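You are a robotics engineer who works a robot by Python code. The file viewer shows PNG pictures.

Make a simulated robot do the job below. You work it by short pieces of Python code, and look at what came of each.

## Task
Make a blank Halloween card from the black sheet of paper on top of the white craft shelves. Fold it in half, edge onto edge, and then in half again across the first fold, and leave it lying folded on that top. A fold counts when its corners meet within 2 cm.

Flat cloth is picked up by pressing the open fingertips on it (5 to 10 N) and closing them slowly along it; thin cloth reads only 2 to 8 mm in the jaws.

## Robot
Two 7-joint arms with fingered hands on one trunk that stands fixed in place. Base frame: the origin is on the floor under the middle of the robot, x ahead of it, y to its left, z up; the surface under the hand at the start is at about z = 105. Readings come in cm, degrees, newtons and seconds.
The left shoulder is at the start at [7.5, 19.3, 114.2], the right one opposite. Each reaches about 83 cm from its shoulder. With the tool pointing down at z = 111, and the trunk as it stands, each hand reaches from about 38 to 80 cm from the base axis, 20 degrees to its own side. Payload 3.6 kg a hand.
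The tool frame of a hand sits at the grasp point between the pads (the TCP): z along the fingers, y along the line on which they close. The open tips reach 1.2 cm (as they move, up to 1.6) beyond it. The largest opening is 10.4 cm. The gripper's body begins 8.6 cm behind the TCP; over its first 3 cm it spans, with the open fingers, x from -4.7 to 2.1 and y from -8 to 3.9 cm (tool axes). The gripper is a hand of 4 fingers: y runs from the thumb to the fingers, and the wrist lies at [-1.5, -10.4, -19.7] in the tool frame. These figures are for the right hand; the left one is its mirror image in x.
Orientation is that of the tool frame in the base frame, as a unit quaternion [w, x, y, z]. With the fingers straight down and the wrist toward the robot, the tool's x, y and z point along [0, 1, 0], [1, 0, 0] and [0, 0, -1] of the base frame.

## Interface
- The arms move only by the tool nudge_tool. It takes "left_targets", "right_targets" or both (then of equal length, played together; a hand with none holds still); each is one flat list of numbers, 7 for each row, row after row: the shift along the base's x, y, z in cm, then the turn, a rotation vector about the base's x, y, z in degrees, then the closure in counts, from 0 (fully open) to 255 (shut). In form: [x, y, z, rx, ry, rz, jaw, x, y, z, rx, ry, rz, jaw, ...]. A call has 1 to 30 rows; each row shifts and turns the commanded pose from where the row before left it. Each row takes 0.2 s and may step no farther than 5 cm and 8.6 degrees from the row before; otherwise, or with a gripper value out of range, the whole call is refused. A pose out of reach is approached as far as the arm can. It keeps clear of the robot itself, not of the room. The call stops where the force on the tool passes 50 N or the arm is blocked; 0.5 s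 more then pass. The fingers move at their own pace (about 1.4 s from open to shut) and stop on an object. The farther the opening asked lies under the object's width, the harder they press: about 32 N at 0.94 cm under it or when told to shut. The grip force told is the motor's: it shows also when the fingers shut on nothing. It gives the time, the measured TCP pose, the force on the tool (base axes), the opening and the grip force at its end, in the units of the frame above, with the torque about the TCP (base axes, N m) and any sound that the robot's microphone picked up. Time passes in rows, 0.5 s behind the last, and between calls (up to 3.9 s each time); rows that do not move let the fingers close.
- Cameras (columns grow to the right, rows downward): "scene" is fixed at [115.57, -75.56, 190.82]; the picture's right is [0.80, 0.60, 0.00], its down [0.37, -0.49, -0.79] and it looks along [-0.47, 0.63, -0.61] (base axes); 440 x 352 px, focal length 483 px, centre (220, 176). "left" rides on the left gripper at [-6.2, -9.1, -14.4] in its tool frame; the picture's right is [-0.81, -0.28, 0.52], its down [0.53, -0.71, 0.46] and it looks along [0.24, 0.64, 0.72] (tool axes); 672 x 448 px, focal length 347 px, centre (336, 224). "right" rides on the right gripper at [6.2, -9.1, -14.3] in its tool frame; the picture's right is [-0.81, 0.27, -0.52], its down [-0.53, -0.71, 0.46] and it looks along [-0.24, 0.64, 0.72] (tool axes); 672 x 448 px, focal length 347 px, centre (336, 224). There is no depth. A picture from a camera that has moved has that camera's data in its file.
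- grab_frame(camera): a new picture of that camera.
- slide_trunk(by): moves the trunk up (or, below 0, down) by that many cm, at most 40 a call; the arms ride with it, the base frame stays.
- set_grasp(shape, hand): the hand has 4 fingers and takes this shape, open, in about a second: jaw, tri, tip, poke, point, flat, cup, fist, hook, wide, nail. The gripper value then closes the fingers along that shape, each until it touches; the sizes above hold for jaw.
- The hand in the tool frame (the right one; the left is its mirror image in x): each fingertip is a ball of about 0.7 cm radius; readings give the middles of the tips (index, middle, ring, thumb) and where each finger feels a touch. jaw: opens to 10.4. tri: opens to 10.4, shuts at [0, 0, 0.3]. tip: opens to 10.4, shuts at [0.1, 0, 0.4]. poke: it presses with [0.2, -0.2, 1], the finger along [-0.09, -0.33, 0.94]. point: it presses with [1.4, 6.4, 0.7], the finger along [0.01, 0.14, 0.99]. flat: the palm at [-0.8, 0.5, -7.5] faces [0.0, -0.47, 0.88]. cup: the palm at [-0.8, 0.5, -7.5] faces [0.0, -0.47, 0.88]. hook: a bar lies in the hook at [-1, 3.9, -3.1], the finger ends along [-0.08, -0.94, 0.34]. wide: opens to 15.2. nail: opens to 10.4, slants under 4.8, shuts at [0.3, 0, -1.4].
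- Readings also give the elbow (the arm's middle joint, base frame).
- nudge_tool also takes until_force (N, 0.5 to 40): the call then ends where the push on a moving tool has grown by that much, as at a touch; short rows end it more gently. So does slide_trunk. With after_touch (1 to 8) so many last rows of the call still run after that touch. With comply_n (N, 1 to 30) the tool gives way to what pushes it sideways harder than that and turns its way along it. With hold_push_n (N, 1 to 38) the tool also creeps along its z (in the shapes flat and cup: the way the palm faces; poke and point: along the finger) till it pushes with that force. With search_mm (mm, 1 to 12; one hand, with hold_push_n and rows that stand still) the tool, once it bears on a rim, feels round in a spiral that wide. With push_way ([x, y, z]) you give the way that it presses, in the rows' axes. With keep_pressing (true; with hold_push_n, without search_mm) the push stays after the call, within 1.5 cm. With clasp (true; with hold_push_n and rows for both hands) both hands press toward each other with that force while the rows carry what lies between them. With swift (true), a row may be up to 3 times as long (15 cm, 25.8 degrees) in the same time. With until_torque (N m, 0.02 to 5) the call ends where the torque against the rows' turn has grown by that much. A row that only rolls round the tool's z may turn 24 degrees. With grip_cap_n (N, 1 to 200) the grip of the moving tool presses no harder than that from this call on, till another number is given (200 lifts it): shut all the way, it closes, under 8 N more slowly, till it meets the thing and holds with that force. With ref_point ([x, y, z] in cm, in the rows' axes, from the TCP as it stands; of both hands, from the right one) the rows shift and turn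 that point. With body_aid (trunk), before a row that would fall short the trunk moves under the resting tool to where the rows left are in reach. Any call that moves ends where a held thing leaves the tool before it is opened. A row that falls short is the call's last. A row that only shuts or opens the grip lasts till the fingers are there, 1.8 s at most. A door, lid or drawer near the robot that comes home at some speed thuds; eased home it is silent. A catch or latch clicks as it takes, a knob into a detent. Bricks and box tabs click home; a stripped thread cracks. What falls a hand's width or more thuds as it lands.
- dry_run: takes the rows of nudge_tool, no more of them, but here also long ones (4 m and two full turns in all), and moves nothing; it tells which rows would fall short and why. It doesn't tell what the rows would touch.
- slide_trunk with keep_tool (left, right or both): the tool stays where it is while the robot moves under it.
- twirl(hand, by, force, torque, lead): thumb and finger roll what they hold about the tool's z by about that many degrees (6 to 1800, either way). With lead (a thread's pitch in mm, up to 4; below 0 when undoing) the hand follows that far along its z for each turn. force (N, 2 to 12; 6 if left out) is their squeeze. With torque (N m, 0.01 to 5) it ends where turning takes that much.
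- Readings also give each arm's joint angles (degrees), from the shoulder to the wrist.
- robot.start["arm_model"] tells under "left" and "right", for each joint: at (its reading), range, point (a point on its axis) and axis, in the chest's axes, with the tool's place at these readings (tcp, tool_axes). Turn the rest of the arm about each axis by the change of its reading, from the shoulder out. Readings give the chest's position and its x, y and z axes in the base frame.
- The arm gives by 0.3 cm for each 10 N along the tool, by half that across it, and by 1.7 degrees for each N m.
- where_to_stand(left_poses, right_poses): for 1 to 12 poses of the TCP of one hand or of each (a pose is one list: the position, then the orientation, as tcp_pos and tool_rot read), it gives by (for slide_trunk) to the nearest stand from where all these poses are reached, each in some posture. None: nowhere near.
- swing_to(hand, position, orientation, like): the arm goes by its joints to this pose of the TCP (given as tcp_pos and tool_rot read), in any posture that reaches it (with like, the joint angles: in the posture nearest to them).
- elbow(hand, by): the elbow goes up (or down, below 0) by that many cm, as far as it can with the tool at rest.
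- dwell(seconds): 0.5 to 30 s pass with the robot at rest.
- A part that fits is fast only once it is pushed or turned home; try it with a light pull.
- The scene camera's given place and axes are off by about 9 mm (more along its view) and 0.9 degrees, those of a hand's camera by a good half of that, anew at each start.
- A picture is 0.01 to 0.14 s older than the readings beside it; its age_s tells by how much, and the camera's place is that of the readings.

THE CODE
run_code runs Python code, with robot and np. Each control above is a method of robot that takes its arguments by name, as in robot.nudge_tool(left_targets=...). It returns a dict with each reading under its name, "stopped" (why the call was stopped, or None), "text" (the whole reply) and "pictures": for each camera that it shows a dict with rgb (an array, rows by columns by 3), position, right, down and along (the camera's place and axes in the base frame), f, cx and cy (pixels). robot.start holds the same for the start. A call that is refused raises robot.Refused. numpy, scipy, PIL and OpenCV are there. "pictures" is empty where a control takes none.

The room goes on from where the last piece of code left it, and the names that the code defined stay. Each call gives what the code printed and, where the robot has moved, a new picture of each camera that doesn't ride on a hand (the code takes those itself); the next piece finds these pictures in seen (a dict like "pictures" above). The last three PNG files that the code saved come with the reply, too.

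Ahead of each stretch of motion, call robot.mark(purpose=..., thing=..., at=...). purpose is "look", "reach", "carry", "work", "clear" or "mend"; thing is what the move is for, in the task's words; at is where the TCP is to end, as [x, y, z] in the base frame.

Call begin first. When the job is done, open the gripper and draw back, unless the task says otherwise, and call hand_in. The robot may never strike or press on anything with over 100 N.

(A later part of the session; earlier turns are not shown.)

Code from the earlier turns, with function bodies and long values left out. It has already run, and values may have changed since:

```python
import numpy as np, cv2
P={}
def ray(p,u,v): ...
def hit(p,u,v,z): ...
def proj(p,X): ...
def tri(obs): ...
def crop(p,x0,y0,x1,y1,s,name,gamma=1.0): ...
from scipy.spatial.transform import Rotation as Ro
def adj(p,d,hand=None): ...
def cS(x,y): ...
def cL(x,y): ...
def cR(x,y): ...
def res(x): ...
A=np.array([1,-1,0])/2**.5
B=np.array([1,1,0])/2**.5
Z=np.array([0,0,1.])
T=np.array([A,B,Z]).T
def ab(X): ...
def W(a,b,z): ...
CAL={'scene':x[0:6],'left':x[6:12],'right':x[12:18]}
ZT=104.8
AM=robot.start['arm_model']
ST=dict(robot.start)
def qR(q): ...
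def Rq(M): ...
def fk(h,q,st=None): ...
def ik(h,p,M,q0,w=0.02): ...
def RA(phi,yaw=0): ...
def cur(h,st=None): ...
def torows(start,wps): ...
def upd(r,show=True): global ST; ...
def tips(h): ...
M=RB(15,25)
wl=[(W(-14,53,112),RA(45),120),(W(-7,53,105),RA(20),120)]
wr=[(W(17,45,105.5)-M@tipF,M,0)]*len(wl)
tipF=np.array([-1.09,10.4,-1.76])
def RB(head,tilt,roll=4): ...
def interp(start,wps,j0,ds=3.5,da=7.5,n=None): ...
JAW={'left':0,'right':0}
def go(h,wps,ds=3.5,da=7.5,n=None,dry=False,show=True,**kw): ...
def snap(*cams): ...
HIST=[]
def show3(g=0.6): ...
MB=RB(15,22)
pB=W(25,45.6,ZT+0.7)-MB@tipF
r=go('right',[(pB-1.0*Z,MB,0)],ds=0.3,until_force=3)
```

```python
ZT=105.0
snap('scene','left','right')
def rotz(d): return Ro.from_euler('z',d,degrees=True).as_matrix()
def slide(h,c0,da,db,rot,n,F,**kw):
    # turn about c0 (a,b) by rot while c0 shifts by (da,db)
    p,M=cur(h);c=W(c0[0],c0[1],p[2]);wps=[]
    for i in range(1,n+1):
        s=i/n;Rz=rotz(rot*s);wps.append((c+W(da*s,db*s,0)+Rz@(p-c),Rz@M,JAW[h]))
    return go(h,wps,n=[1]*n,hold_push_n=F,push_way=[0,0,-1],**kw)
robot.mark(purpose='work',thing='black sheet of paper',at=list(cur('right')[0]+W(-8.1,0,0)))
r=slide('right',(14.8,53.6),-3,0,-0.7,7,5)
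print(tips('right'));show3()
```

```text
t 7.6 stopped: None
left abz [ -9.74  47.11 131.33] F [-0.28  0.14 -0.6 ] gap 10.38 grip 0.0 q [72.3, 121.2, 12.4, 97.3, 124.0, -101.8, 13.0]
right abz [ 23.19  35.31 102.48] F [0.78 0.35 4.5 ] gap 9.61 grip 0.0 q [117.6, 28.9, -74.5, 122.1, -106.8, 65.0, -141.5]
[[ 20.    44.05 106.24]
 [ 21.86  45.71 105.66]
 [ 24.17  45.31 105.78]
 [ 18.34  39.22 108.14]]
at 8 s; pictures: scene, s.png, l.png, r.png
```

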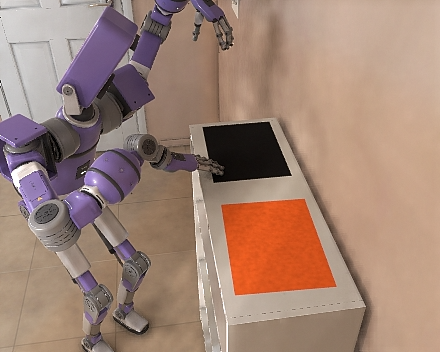

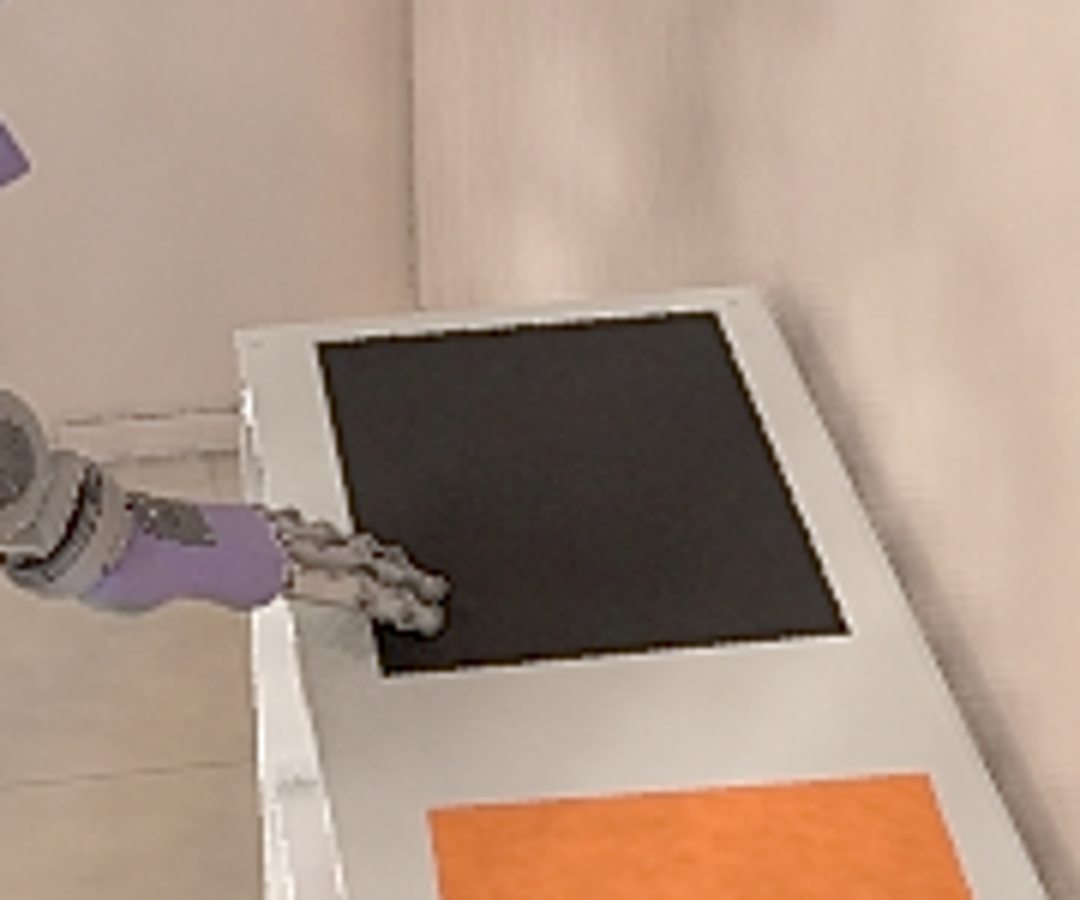

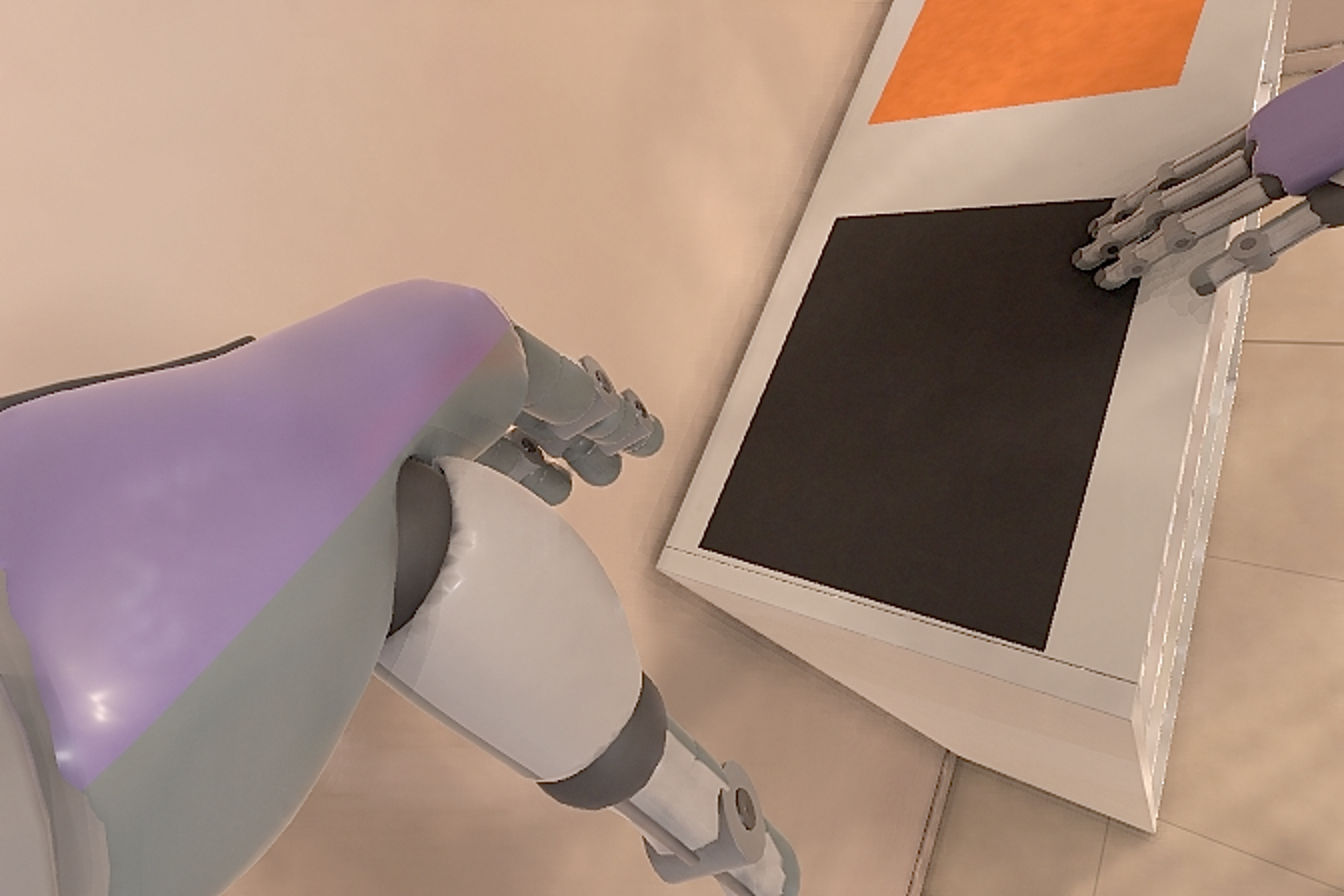

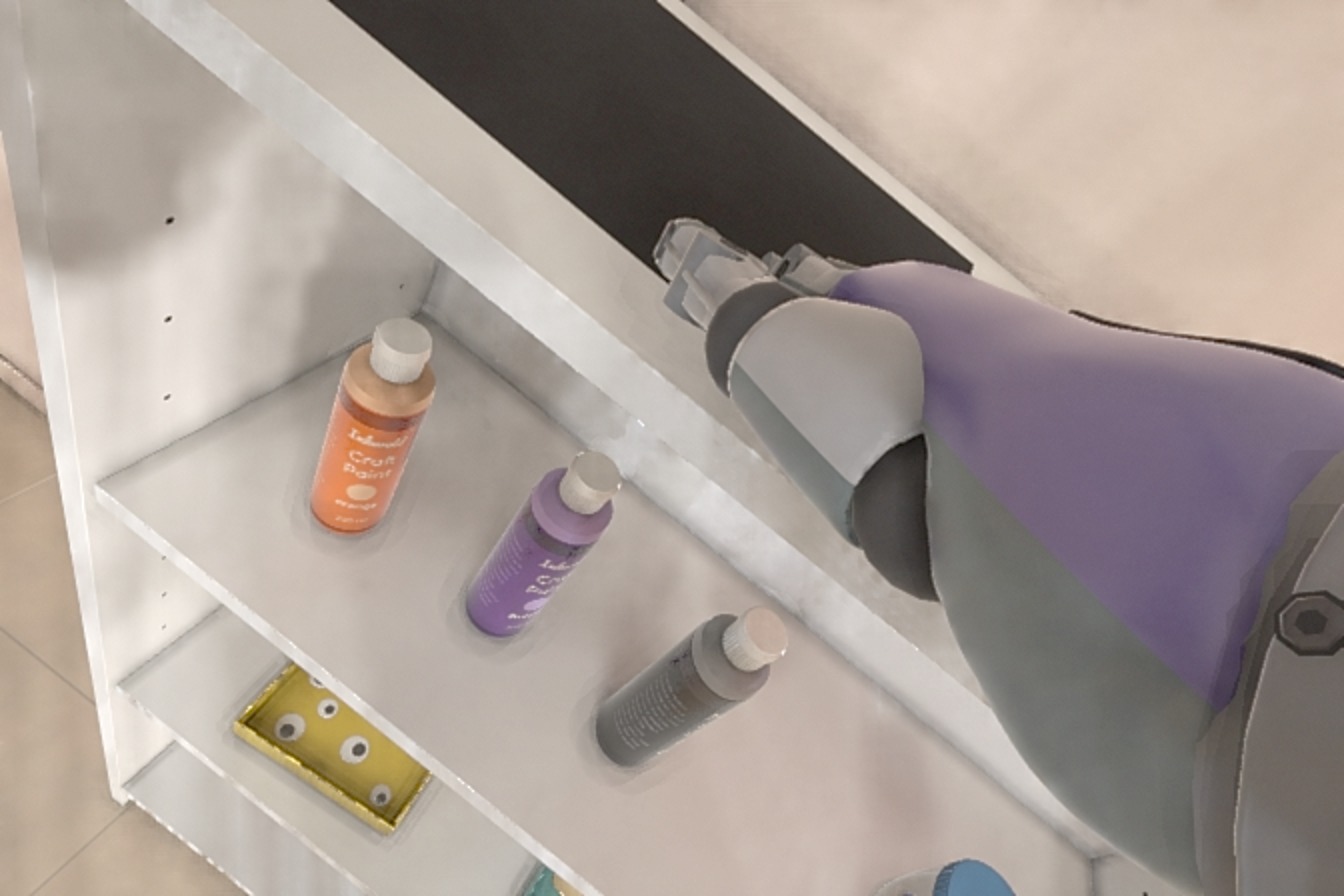

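```python
def hl(x,y,z=None,c='left'): return ab(hit(P[c],x/2,y/2,z or ZT-0.2))
def hs(x,y,z=None): return ab(hit(P['scene'],150+x/6,70+y/6,z or ZT-0.2))
print([hl(*u) for u in [(1045,651),(699,547),(836,218)]])
print([hs(*u) for u in [(317,343),(716,311),(852,633),(385,677)]])
print(r['text'])
```

```text
[array([ -3.24,  42.75, 104.8 ]), array([ -2.85,  65.59, 104.8 ]), array([ 27.59,  65.19, 104.8 ])]
[array([ -2.98,  42.68, 104.8 ]), array([ -2.77,  65.49, 104.8 ]), array([ 27.59,  65.15, 104.8 ]), array([ 27.43,  42.26, 104.8 ])]
time: 7.6
left_tcp_pos: [26.43, 40.2, 131.33]
left_tool_rot: [0.0, 0.707, 0.707, 0.0]
left_contact_force: [-0.1, 0.3, -0.6]
left_ft_torque: [0.02, -0.02, 0.0]
left_finger_gap: 10.38
left_grip_force: 0.0
left_shape: jaw
left_fingertips: [[-0.63, 5.85, 0.29], [1.11, 5.9, 0.45], [2.73, 5.95, 0.05], [-0.01, -5.94, 0.2]]
left_joint angles: [72.3, 121.2, 12.4, 97.3, 124.0, -101.8, 13.0]
left_elbow: [-1.68, 45.8, 128.31]
right_tcp_pos: [41.37, 8.57, 102.48]
right_tool_rot: [-0.018, 0.267, 0.961, 0.068]
right_contact_force: [0.8, -0.3, 4.5]
right_ft_torque: [0.42, -0.29, -0.1]
right_finger_gap: 9.61
right_grip_force: 0.0
right_shape: flat
right_fingertips: [[1.22, 9.63, -2.53], [-1.03, 10.72, -1.97], [-3.16, 9.81, -2.36], [4.14, 5.6, -4.74]]
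right_joint angles: [117.6, 28.9, -74.5, 122.1, -106.8, 65.0, -141.5]
right_elbow: [36.22, -31.86, 113.58]
right joints allow a turn about the tool's z of: [350.0, -20.0]
trunk travel left (down, up): [-37.5, 16.1]
chest position: [5.73, 0.05, 115.19]
chest axes: [[0.8654, 0.0001, -0.5011], [0.0, 1.0, 0.0001], [0.5011, -0.0001, 0.8654]]
at 8 s; pictures: none, as the robot has not moved
```

```python
r=slide('right',(12.3,54),-5.5,-0.3,1.0,12,6,keep_pressing=True)
print(tips('right'));show3()
```

```text
t 10.4 stopped: None
left abz [ -9.73  47.11 131.33] F [0.42 0.   0.  ] gap 10.38 grip 0.0 q [72.3, 121.2, 12.4, 97.3, 124.0, -101.8, 13.0]
right abz [ 18.1   35.36 102.53] F [ 2.05 -0.64  6.5 ] gap 9.61 grip 0.1 q [118.9, 21.8, -75.5, 124.7, -111.5, 68.1, -132.1]
[[ 14.79  44.03 106.31]
 [ 16.61  45.45 105.65]
 [ 18.95  45.35 105.88]
 [ 13.18  39.18 108.2 ]]
at 10 s; pictures: scene, s.png, l.png, r.png
```

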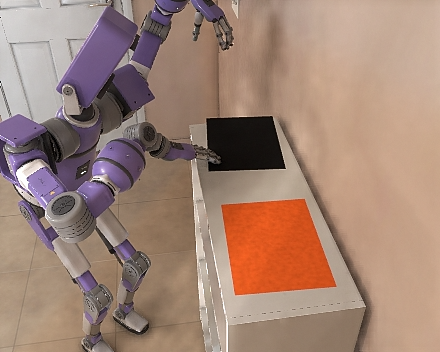

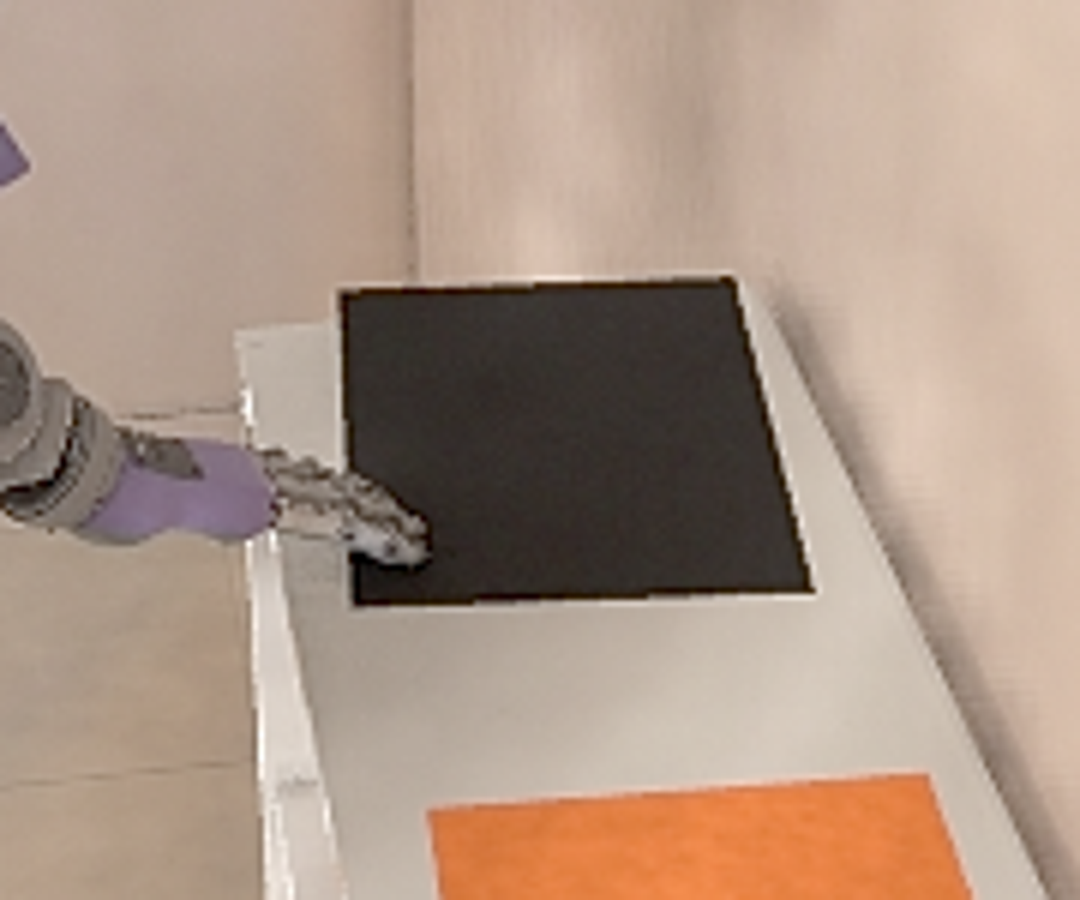

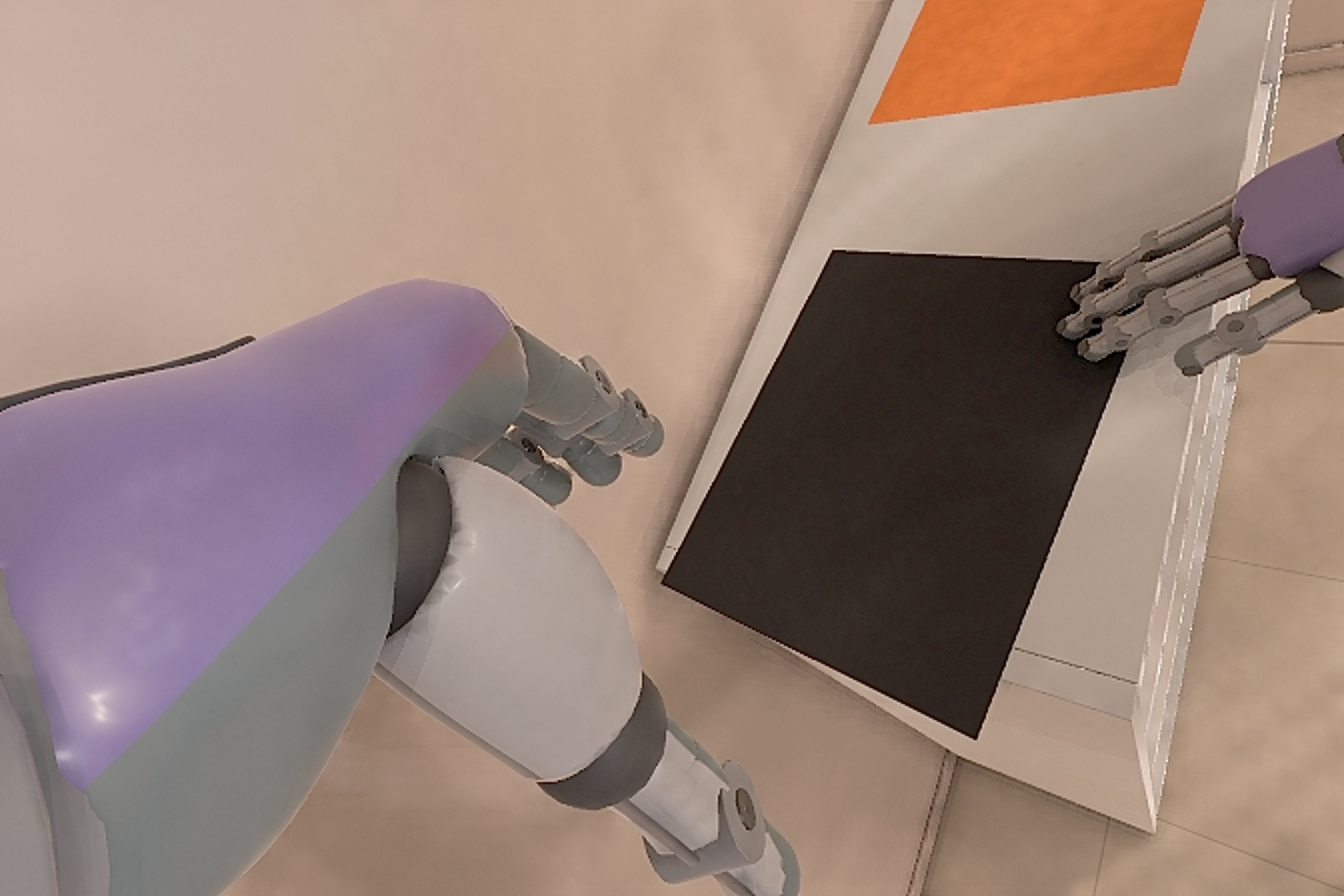

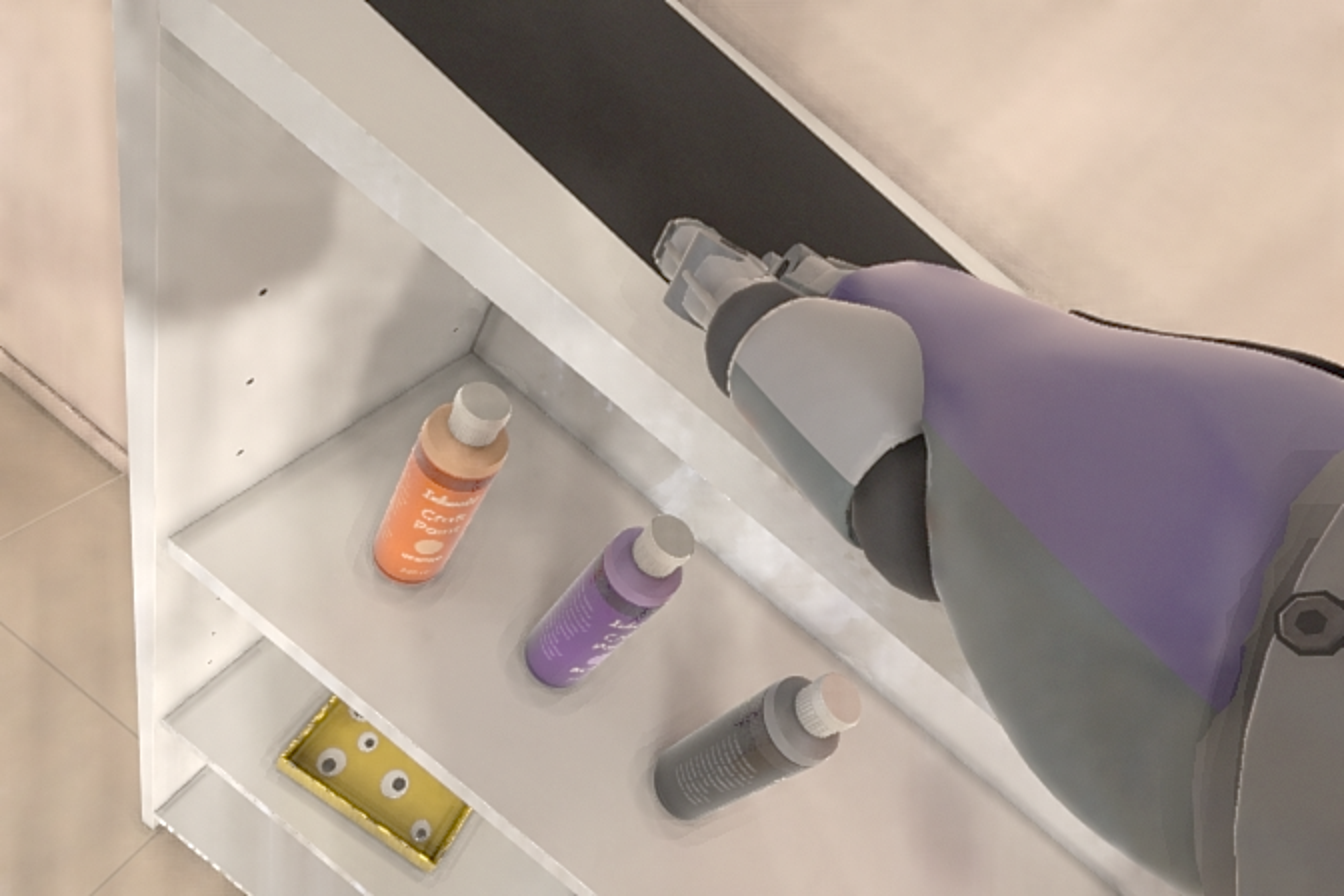

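```python
print([hl(*u) for u in [(977,740),(661,583),(832,250)]])
print([hs(*u) for u in [(338,290),(735,277),(816,592),(353,607)]])
print(r['text'][-900:])
```

```text
[array([ -8.67,  44.79, 104.8 ]), array([ -6.17,  67.54, 104.8 ]), array([ 24.14,  64.36, 104.8 ])]
[array([ -8.51,  44.57, 104.8 ]), array([ -6.27,  67.43, 104.8 ]), array([ 24.08,  64.27, 104.8 ]), array([ 21.68,  41.47, 104.8 ])]
pe: jaw
left_fingertips: [[-0.63, 5.85, 0.29], [1.11, 5.9, 0.45], [2.73, 5.95, 0.05], [-0.01, -5.94, 0.2]]
left_joint angles: [72.3, 121.2, 12.4, 97.3, 124.0, -101.8, 13.0]
left_elbow: [-1.63, 45.35, 128.61]
right_tcp_pos: [37.8, 12.2, 102.53]
right_tool_rot: [-0.016, 0.261, 0.963, 0.069]
right_contact_force: [1.0, -1.9, 6.5]
right_still pressing with: 6
right_ft_torque: [0.54, -0.38, -0.16]
right_finger_gap: 9.61
right_grip_force: 0.1
right_shape: flat
right_fingertips: [[1.22, 9.63, -2.53], [-0.95, 10.46, -1.9], [-3.16, 9.81, -2.36], [4.14, 5.6, -4.74]]
right_joint angles: [118.9, 21.8, -75.5, 124.7, -111.5, 68.1, -132.1]
right_elbow: [37.62, -28.29, 114.29]
right joints allow a turn about the tool's z of: [340.0, -20.0]
trunk travel left (down, up): [-37.5, 16.1]
chest position: [5.73, 0.05, 115.19]
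chest axes: [[0.8654, 0.0001, -0.5011], [0.0, 1.0, 0.0002], [0.5011, -0.0002, 0.8654]]
at 10 s; pictures: none, as the robot has not moved
```

```python
p,M=cur('right');c=p+M@np.array(ST['right_fingertips'][1]);hd=rotz(15)@B
wps=[]
for s in [.25,.5,.75,1]:
    Rr=Ro.from_rotvec(hd*np.radians(6*s)).as_matrix();wps.append((c+W(-1.1*s,0.1*s,0)+Rr@(p-c),Rr@M,0))
r=go('right',wps,n=[1]*4,hold_push_n=7,push_way=[0,0,-1],keep_pressing=True)
print(tips('right'),ST['right_fingertips']);snap('left','scene')
def quad(p,z,roi=None,thr=55):
    g=p['rgb'].max(2).astype(np.uint8);m=(g<thr).astype(np.uint8)
    return m
crop(P['left'],0,0,672,448,2,'l.png',0.6);crop(P['scene'],150,70,330,220,6,'s.png',0.6)
```

```text
t 11.6 stopped: None
left abz [ -9.72  47.1  131.33] F [ 0.49 -0.07  0.9 ] gap 10.38 grip 0.1 q [72.3, 121.2, 12.4, 97.3, 124.0, -101.8, 13.0]
right abz [ 16.58  35.36 102.67] F [0.57 1.56 5.5 ] gap 9.61 grip 0.1 q [116.7, 21.5, -74.2, 123.8, -109.0, 65.8, -131.1]
[[ 13.66  44.14 106.54]
 [ 15.39  45.73 105.68]
 [ 17.86  45.43 105.69]
 [ 12.27  39.35 108.71]] [[1.22, 9.63, -2.53], [-0.98, 10.65, -1.91], [-3.25, 9.78, -2.43], [4.14, 5.6, -4.74]]
at 12 s; pictures: scene, l.png, s.png
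```

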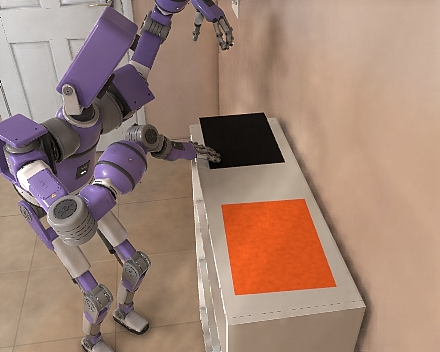

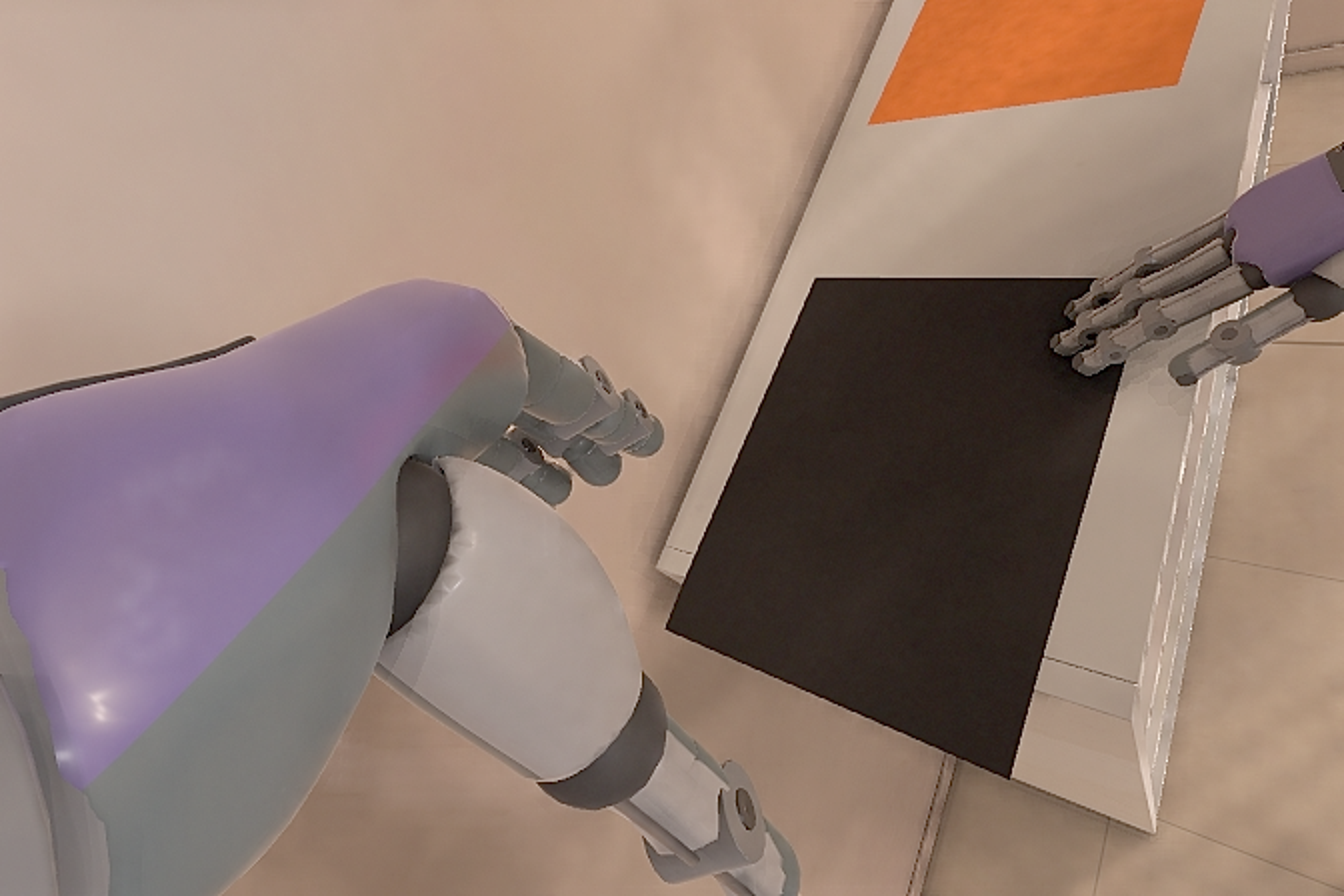

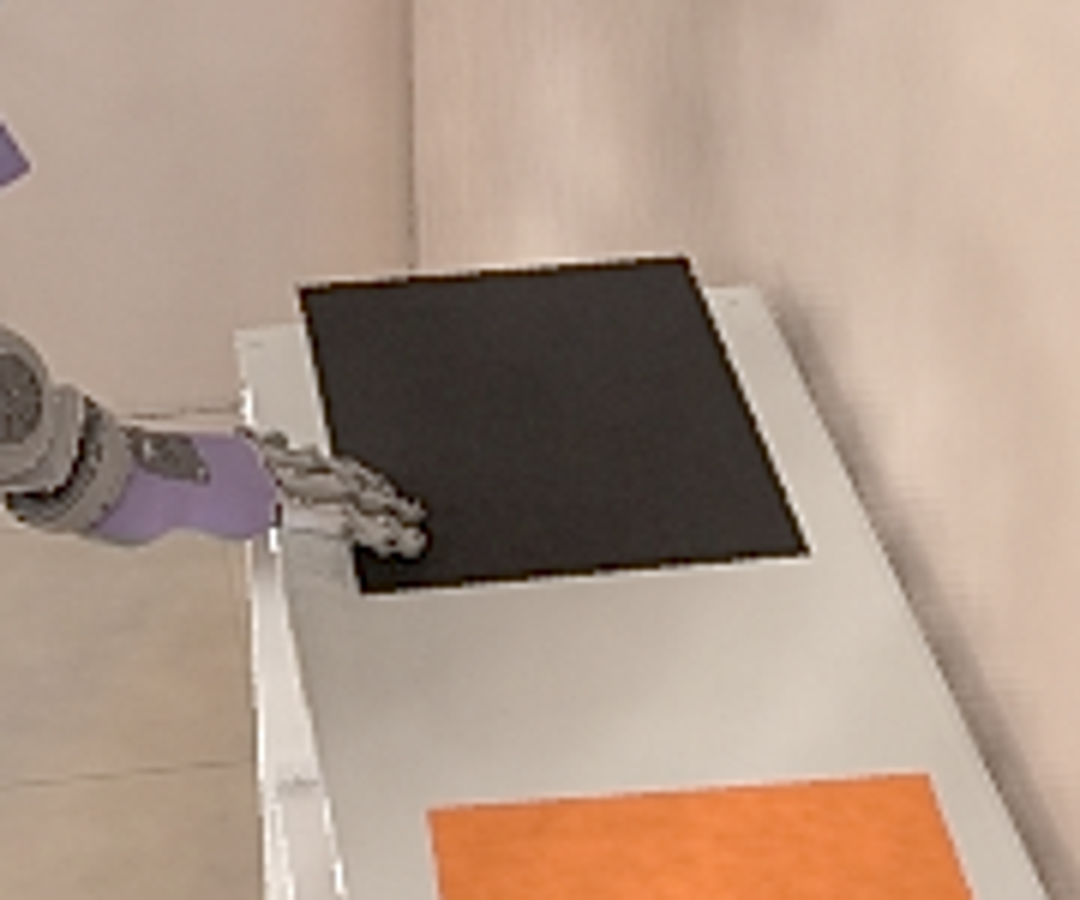

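```python
print([hl(*u) for u in [(1011,779),(665,629),(815,278)]])
print([hs(*u) for u in [(298,288),(689,256),(811,554),(361,595)]])
print(tri([(P['left'],1011/2,779/2),(P['scene'],150+298/6,70+288/6)]),tri([(P['left'],665/2,629/2),(P['scene'],150+689/6,70+256/6)]),tri([(P['left'],815/2,278/2),(P['scene'],150+811/6,70+554/6)]))
```

```text
[array([ -9.82,  42.9 , 104.8 ]), array([ -9.11,  65.66, 104.8 ]), array([ 21.31,  64.91, 104.8 ])]
[array([ -9.1 ,  42.32, 104.8 ]), array([ -9.05,  65.34, 104.8 ]), array([ 20.93,  64.84, 104.8 ]), array([ 20.77,  41.99, 104.8 ])]
(array([ 23.24,  37.11, 104.42]), [array([3.1, 1.3]), array([ 0.8, -0.2])]) (array([ 39.85,  52.72, 104.86]), [array([0.9, 0.2]), array([ 0.3, -0.3])]) (array([ 60.77,  30.84, 104.98]), [array([ 0., -0.]), array([-0., -0.])])
at 12 s; pictures: none, as the robot has not moved
```

```python
def edge_pts(p,u0,u1,n=25,w=5,t0=.1,t1=.9):
    from scipy.ndimage import map_coordinates
    g=p['rgb'].astype(float).mean(2);u0=np.array(u0,float);u1=np.array(u1,float)
    d=(u1-u0)/np.linalg.norm(u1-u0);nn=np.array([-d[1],d[0]]);out=[]
    s=np.linspace(-w,w,8*w+1)
    for t in np.linspace(t0,t1,n):
        c=u0+(u1-u0)*t;q=c[None]+s[:,None]*nn
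        v=map_coordinates(g,[q[:,1]-.5,q[:,0]-.5],order=1);dv=np.abs(np.gradient(v))
        k=dv.argmax();lo,hi=max(0,k-6),min(len(s),k+7)
        out.append(c+nn*(s[lo:hi]*dv[lo:hi]).sum()/dv[lo:hi].sum())
    return np.array(out)
def fitquad(p,C,z=104.85,w=5):
    U=[proj(p,W(c[0],c[1],z)) for c in C];ls=[]
    for i in range(4):
        e=edge_pts(p,U[i],U[(i+1)%4],w=w);X=np.array([ab(hit(p,*u,z))[:2] for u in e]);k=np.ones(len(X),bool)
        for it in range(5):
            m=X[k].mean(0);nn=np.linalg.svd(X[k]-m)[2][1];d=np.abs((X-m)@nn);k=d<=max(np.percentile(d,65),.05)
        ls.append((nn,nn@m))
    return np.array([np.linalg.solve([ls[i-1][0],ls[i][0]],[ls[i-1][1],ls[i][1]]) for i in range(4)])
C=[(-9.5,42.6),(-9.1,65.5),(21.1,64.9),(20.8,42)]
for k in range(2):
    snap('left','scene')
    for c in ['left','scene']: print(c,fitquad(P[c],C,w=6 if c=='left' else 4).ravel())
```

```text
left [-9.88 42.33 -9.66 65.21 20.82 64.93 20.66 42.02]
scene [-9.12 42.08 -9.33 65.03 20.84 64.89 20.91 41.92]
left [-9.88 42.33 -9.66 65.21 20.82 64.93 20.66 42.02]
scene [-9.13 42.08 -9.33 65.03 20.83 64.88 20.92 41.93]
at 12 s; pictures: none, as the robot has not moved
```

```python
pA=W(-8.1,53.7,105.55)
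wl=[(W(-15,52,117),RA(55,12),90),(W(-14.5,53.7,107.5),RA(20),150),(W(-12.0,53.7,105.8),RA(15),155)]
go('left',wl+[(pA,RA(15),155)],dry=True)
robot.mark(purpose='reach',thing='black sheet of paper',at=list(pA))
r=go('left',wl,da=7)
print(tips('left'),ST['left_fingertips'],ab(ST['left_elbow']));show3()
```

```text
15 left hand would fall short: row 13 (row 13: joint 1, 5 at its end (1 is at the shoulder); short by 1.0 cm and 3.0 degrees; another posture of the arm reaches the last pose; with body_aid the robot looks for a place from which the rows are in reach)
left fingertips at the last pose, as now bent (base frame): [[33.1, 42.0, 111.1], [34.4, 43.2, 111.2], [35.3, 44.6, 111.4], [31.3, 44.7, 99.8]]
t 15.2 stopped: None
left abz [-13.03  53.51 106.47] F [-1.27 -0.14 -0.2 ] gap 3.89 grip 0.1 q [169.8, 136.8, -113.3, 91.0, 163.8, -83.1, -78.0]
right abz [ 16.69  35.28 102.69] F [ 0.42 -0.57  6.8 ] gap 9.61 grip 0.1 q [116.9, 21.5, -74.0, 123.8, -108.7, 65.8, -131.5]
[[-11.91  52.94 108.75]
 [-11.83  54.62 109.03]
 [-12.14  56.21 109.04]
 [-13.49  53.5  103.98]] [[-0.57, 2.51, 0.39], [1.11, 2.81, 0.38], [2.7, 2.73, 0.08], [0.0, -2.51, 0.31]] [-33.74  26.64  97.39]
at 15 s; pictures: scene, s.png, l.png, r.png
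```

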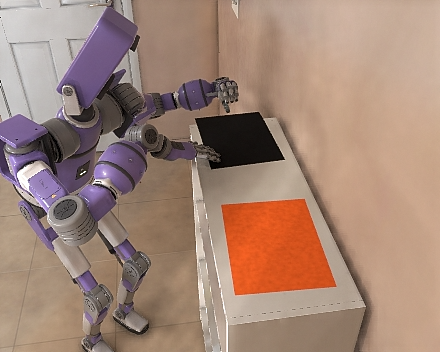

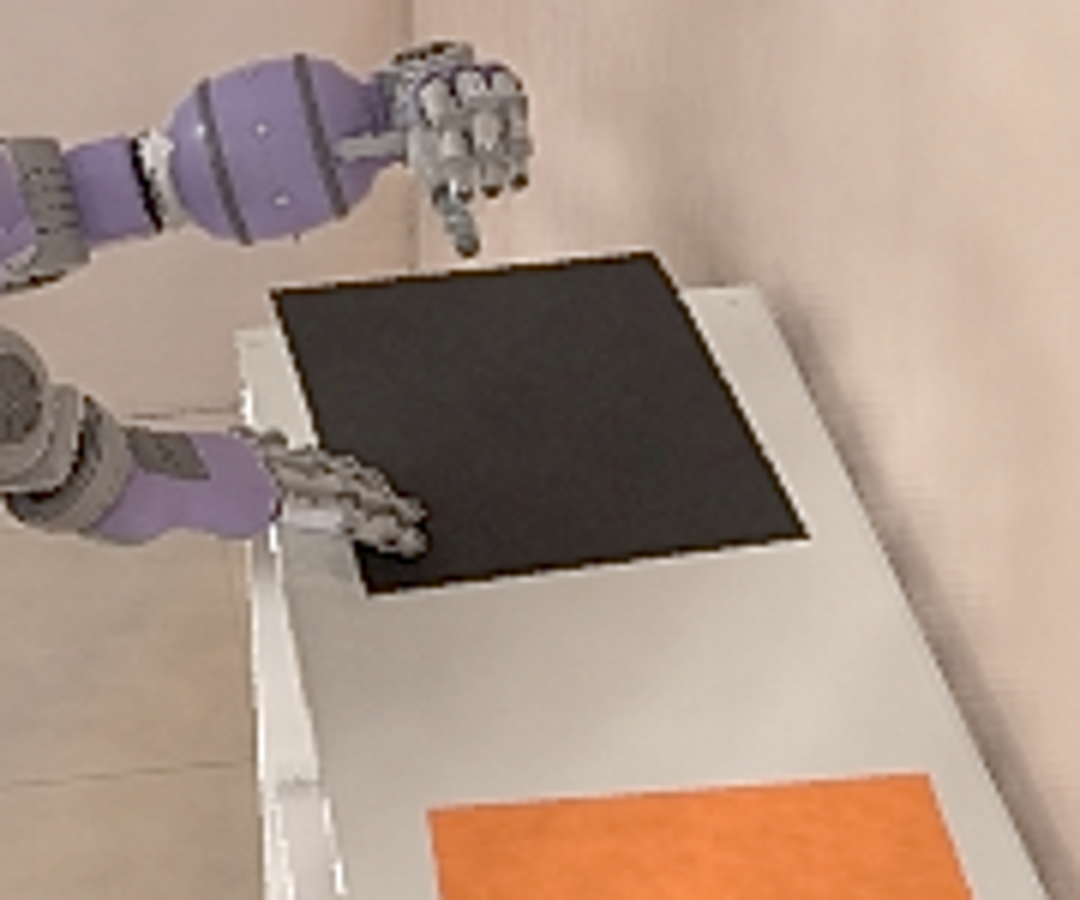

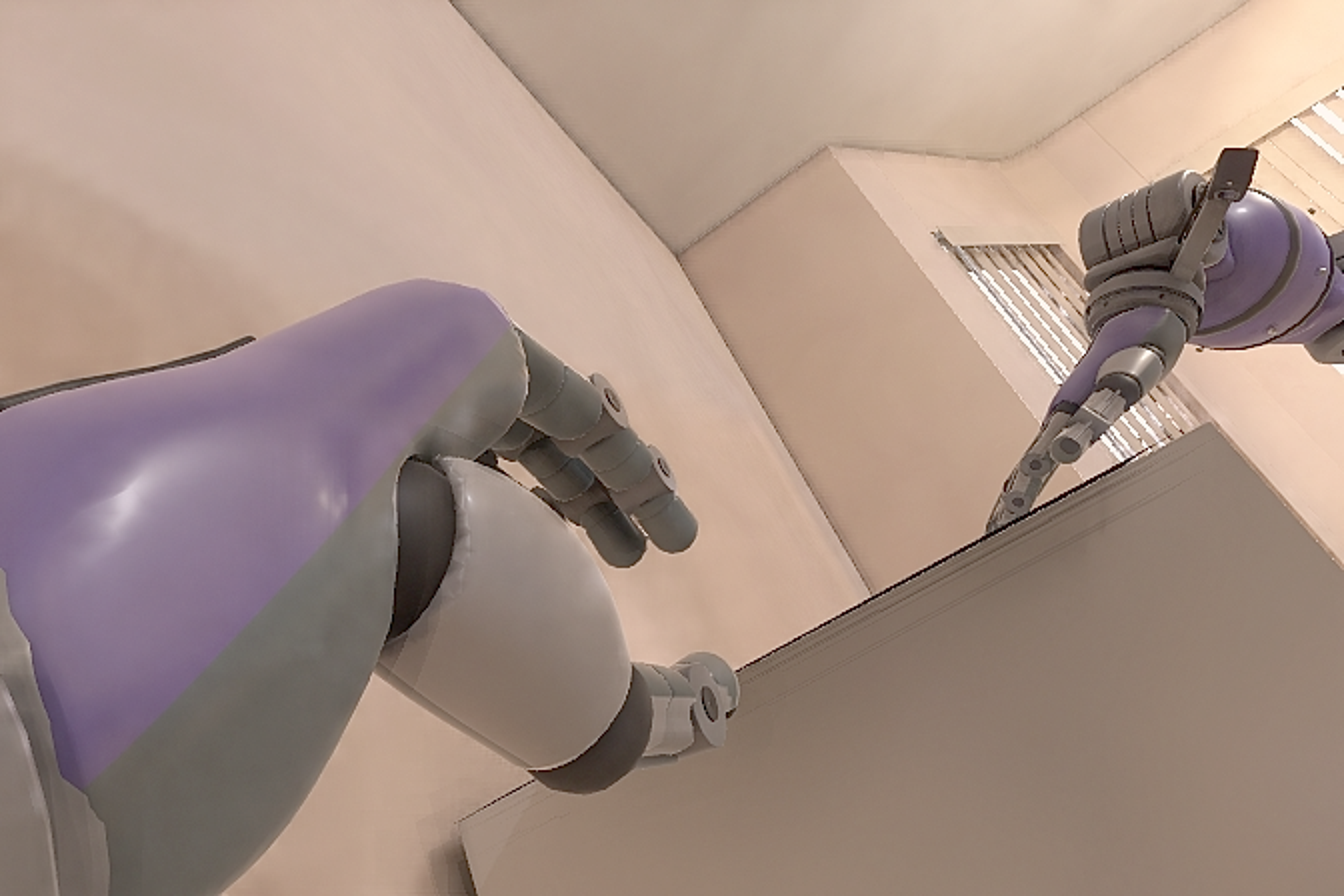

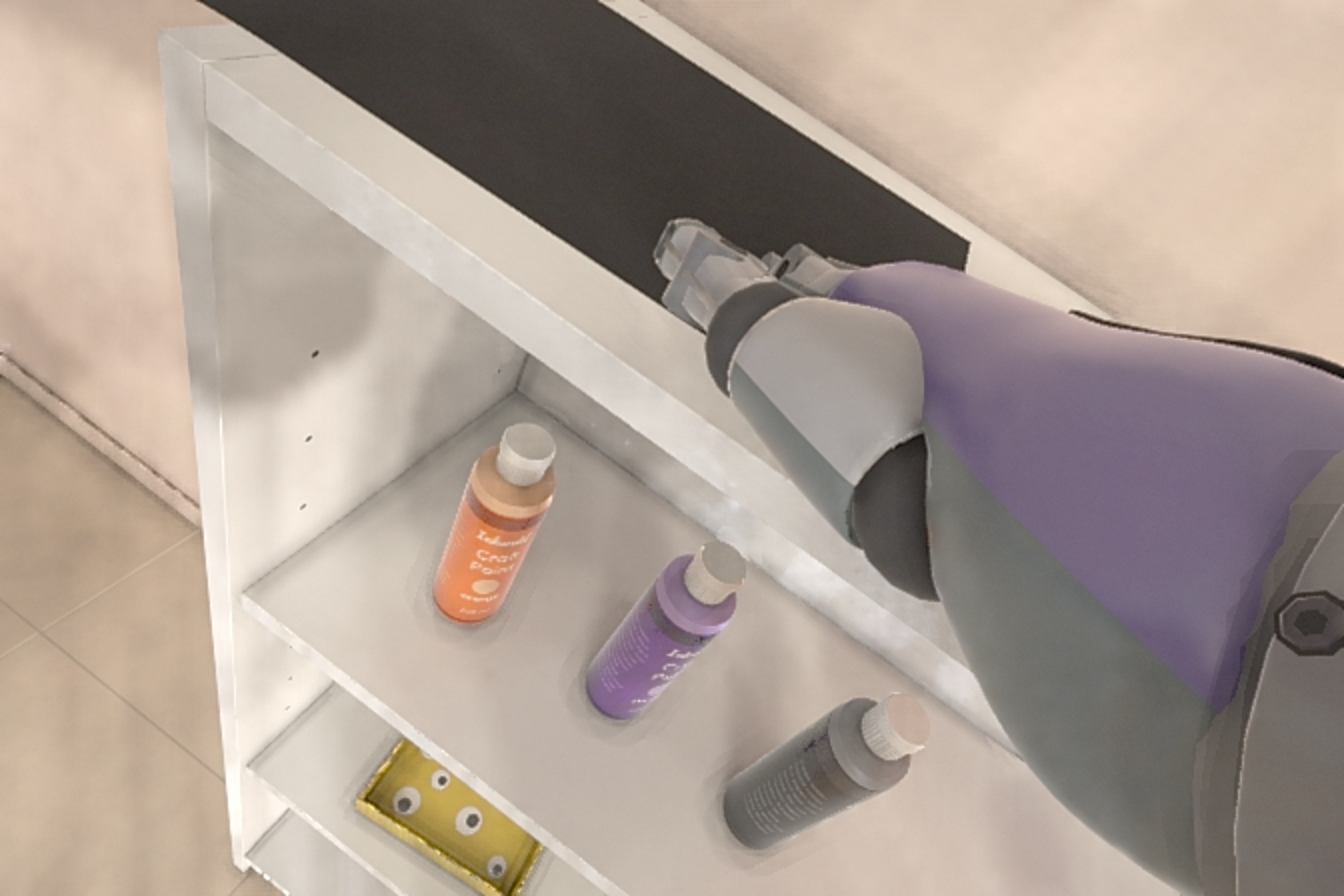

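```python
print(r['text'])
C=[hs(*u)[:2] for u in [(271,292),(654,251),(812,538),(369,597)]]
snap('scene');C=fitquad(P['scene'],C,w=4);print(C)
p,M=cur('left');print(T.T@M)
```

```text
time: 15.2
left_tcp_pos: [28.62, 47.05, 106.47]
left_tool_rot: [0.547, 0.745, 0.31, 0.226]
left_contact_force: [-1.0, 0.8, -0.2]
left_ft_torque: [0.0, 0.0, 0.0]
left_finger_gap: 3.89
left_grip_force: 0.1
left_shape: jaw
left_fingertips: [[-0.57, 2.51, 0.39], [1.11, 2.81, 0.38], [2.7, 2.73, 0.08], [0.0, -2.51, 0.31]]
left_joint angles: [169.8, 136.8, -113.3, 91.0, 163.8, -83.1, -78.0]
left_elbow: [-5.02, 42.69, 97.39]
left hand out of reach, approached as far as the arm can: row 14 (row 14: joint 1, 5 at its end (1 is at the shoulder); short by 1.0 cm and 3.0 degrees)
right_tcp_pos: [36.75, 13.14, 102.69]
right_tool_rot: [-0.066, 0.259, 0.96, 0.083]
right_contact_force: [-0.1, -0.7, 6.8]
right_still pressing with: 7
right_ft_torque: [0.53, -0.49, 0.0]
right_finger_gap: 9.61
right_grip_force: 0.1
right_shape: flat
right_fingertips: [[1.22, 9.63, -2.53], [-1.01, 10.6, -1.81], [-3.29, 9.72, -2.46], [4.14, 5.6, -4.74]]
right_joint angles: [116.9, 21.5, -74.0, 123.8, -108.7, 65.8, -131.5]
right_elbow: [37.55, -28.29, 113.03]
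left joints allow a turn about the tool's z of: [0.0, -100.0]
trunk travel left (down, up): [-37.5, 16.1]
chest position: [5.71, -0.07, 115.09]
chest axes: [[0.8647, 0.0, -0.5024], [0.0, 1.0, 0.0001], [0.5024, -0.0001, 0.8647]]
[[ -8.84  40.65]
 [-10.15  63.61]
 [ 19.79  65.22]
 [ 20.87  42.34]]
[[-0.    0.3   0.95]
 [ 1.    0.    0.  ]
 [-0.    0.95 -0.3 ]]
at 15 s; pictures: none, as the robot has not moved
```

```python
import re,ast
def cmdpos(h):
    # where the commanded pose lies relative to the measured one (from a dry run 5 cm up)
    t=robot.dry_run(**{h+'_targets':[0,0,5,0,0,0,JAW[h]]})['text']
    f=np.array(ast.literal_eval(re.search(h+r' fingertips at the last pose.*?(\[\[.*?\]\])',t).group(1)))
    return np.array([ab(x) for x in f])-[0,0,5]-tips(h),t
print(cmdpos('left'))
for ph,yaw in [(18,3),(20,3),(22,3),(20,0)]:
    pA=W(-8.4,52.3,105.8)
    go('left',[(pA,RA(ph,yaw),155)],dry=True)
```

```text
(array([[ 0.17, -0.05, -0.05],
       [ 0.23, -0.04, -0.13],
       [ 0.12, -0.07,  0.06],
       [ 0.06, -0.04, -0.08]]), 'every row is in reach\nleft fingertips at the last pose, as now bent (base frame): [[29.1, 45.7, 113.7], [30.4, 46.8, 113.9], [31.2, 48.2, 114.1], [28.3, 47.3, 108.9]]')
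2 every row is in reach
left fingertips at the last pose, as now bent (base frame): [[31.6, 41.6, 108.0], [32.8, 42.8, 108.3], [33.6, 44.2, 108.4], [30.7, 43.2, 103.3]]
2 every row is in reach
left fingertips at the last pose, as now bent (base frame): [[31.7, 41.5, 107.9], [32.9, 42.7, 108.2], [33.7, 44.2, 108.4], [30.7, 43.2, 103.3]]
2 every row is in reach
left fingertips at the last pose, as now bent (base frame): [[31.7, 41.5, 107.9], [33.0, 42.7, 108.2], [33.7, 44.1, 108.3], [30.6, 43.3, 103.3]]
2 every row is in reach
left fingertips at the last pose, as now bent (base frame): [[31.6, 41.5, 107.9], [32.9, 42.6, 108.2], [33.7, 44.0, 108.4], [30.7, 43.2, 103.3]]
at 15 s; pictures: scene
```

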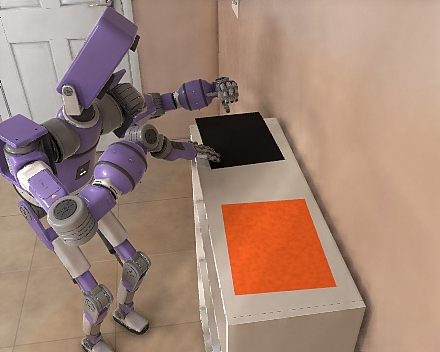

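```python
pA=W(-8.45,52.3,105.7)
robot.mark(purpose='reach',thing='black sheet of paper',at=list(pA))
r=go('left',[(W(-11.6,52.5,105.7),RA(19,2),155),(pA,RA(18,3),155)],n=[2,3])
print(tips('left'))
snap('left');crop(P['left'],0,0,672,448,2,'l0.png',0.6)
r=go('left',[(cur('left')[0],cur('left')[1],255)],n=[5],grip_cap_n=14)
print(r['text']);print(tips('left'));snap('scene','left')
crop(P['left'],0,0,672,448,2,'l.png',0.6);crop(P['scene'],150,70,330,220,6,'s.png',0.6)
```

```text
t 16.6 stopped: None
left abz [ -8.39  52.29 105.58] F [0.64 0.78 0.2 ] gap 4.19 grip 0.1 q [167.6, 140.9, -116.8, 102.8, 162.2, -71.6, -81.3]
right abz [ 16.71  35.29 102.65] F [ 0.07 -0.07  6.8 ] gap 9.61 grip 0.1 q [116.8, 21.4, -74.1, 123.7, -108.8, 65.8, -131.4]
[[ -7.15  51.76 107.97]
 [ -7.24  53.44 107.96]
 [ -7.62  55.04 108.14]
 [ -9.03  52.27 102.77]]
t 20.9 stopped: None
left abz [ -8.42  52.25 105.62] F [-0.28 -0.14  0.5 ] gap 0.0 grip 13.8 q [167.6, 140.9, -116.7, 102.9, 162.3, -71.7, -81.2]
right abz [ 16.72  35.28 102.66] F [ 0.   -0.28  6.9 ] gap 9.61 grip 0.1 q [116.8, 21.4, -74.1, 123.7, -108.9, 65.8, -131.4]
time: 20.9
left_tcp_pos: [30.99, 42.9, 105.62]
left_tool_rot: [0.535, 0.739, 0.332, 0.24]
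left_contact_force: [-0.3, 0.1, 0.5]
left_mean force: [-0.06, -0.09, 0.17]
left_ft_torque: [-0.01, -0.05, -0.02]
left_finger_gap: 0.0
left_grip_force: 13.8
left_shape: jaw
left_fingertips: [[-0.72, 0.52, 0.51], [1.18, 0.35, 0.49], [2.73, -0.09, -0.03], [0.09, -0.75, 0.49]]
left_joint angles: [167.6, 140.9, -116.7, 102.9, 162.3, -71.7, -81.2]
left_elbow: [-7.02, 40.88, 96.5]
right_tcp_pos: [36.77, 13.13, 102.66]
right_tool_rot: [-0.065, 0.26, 0.96, 0.082]
right_contact_force: [-0.2, -0.2, 6.9]
right_mean force: [-0.23, -0.24, 6.78]
right_still pressing with: 7
right_ft_torque: [0.54, -0.48, 0.08]
right_finger_gap: 9.61
right_grip_force: 0.1
right_shape: flat
right_fingertips: [[1.22, 9.63, -2.53], [-1.12, 10.62, -2.01], [-3.16, 9.75, -2.44], [4.14, 5.6, -4.74]]
right_touch: [-, [-1.24, 10.56, -1.36], [-3.29, 9.7, -1.84], -]
right_joint angles: [116.8, 21.4, -74.1, 123.7, -108.9, 65.8, -131.4]
right_elbow: [37.59, -28.11, 113.09]
left joints allow a turn about the tool's z of: [20.0, -30.0]
trunk travel left (down, up): [-37.5, 16.1]
chest position: [5.77, -0.11, 115.0]
chest axes: [[0.8651, 0.0001, -0.5016], [0.0, 1.0, 0.0002], [0.5016, -0.0002, 0.8651]]
[[ -7.73  51.57 105.95]
 [ -7.92  53.46 105.8 ]
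 [ -8.64  54.97 105.54]
 [ -8.2   52.35 104.75]]
at 21 s; pictures: scene, l0.png, l.png, s.png
```

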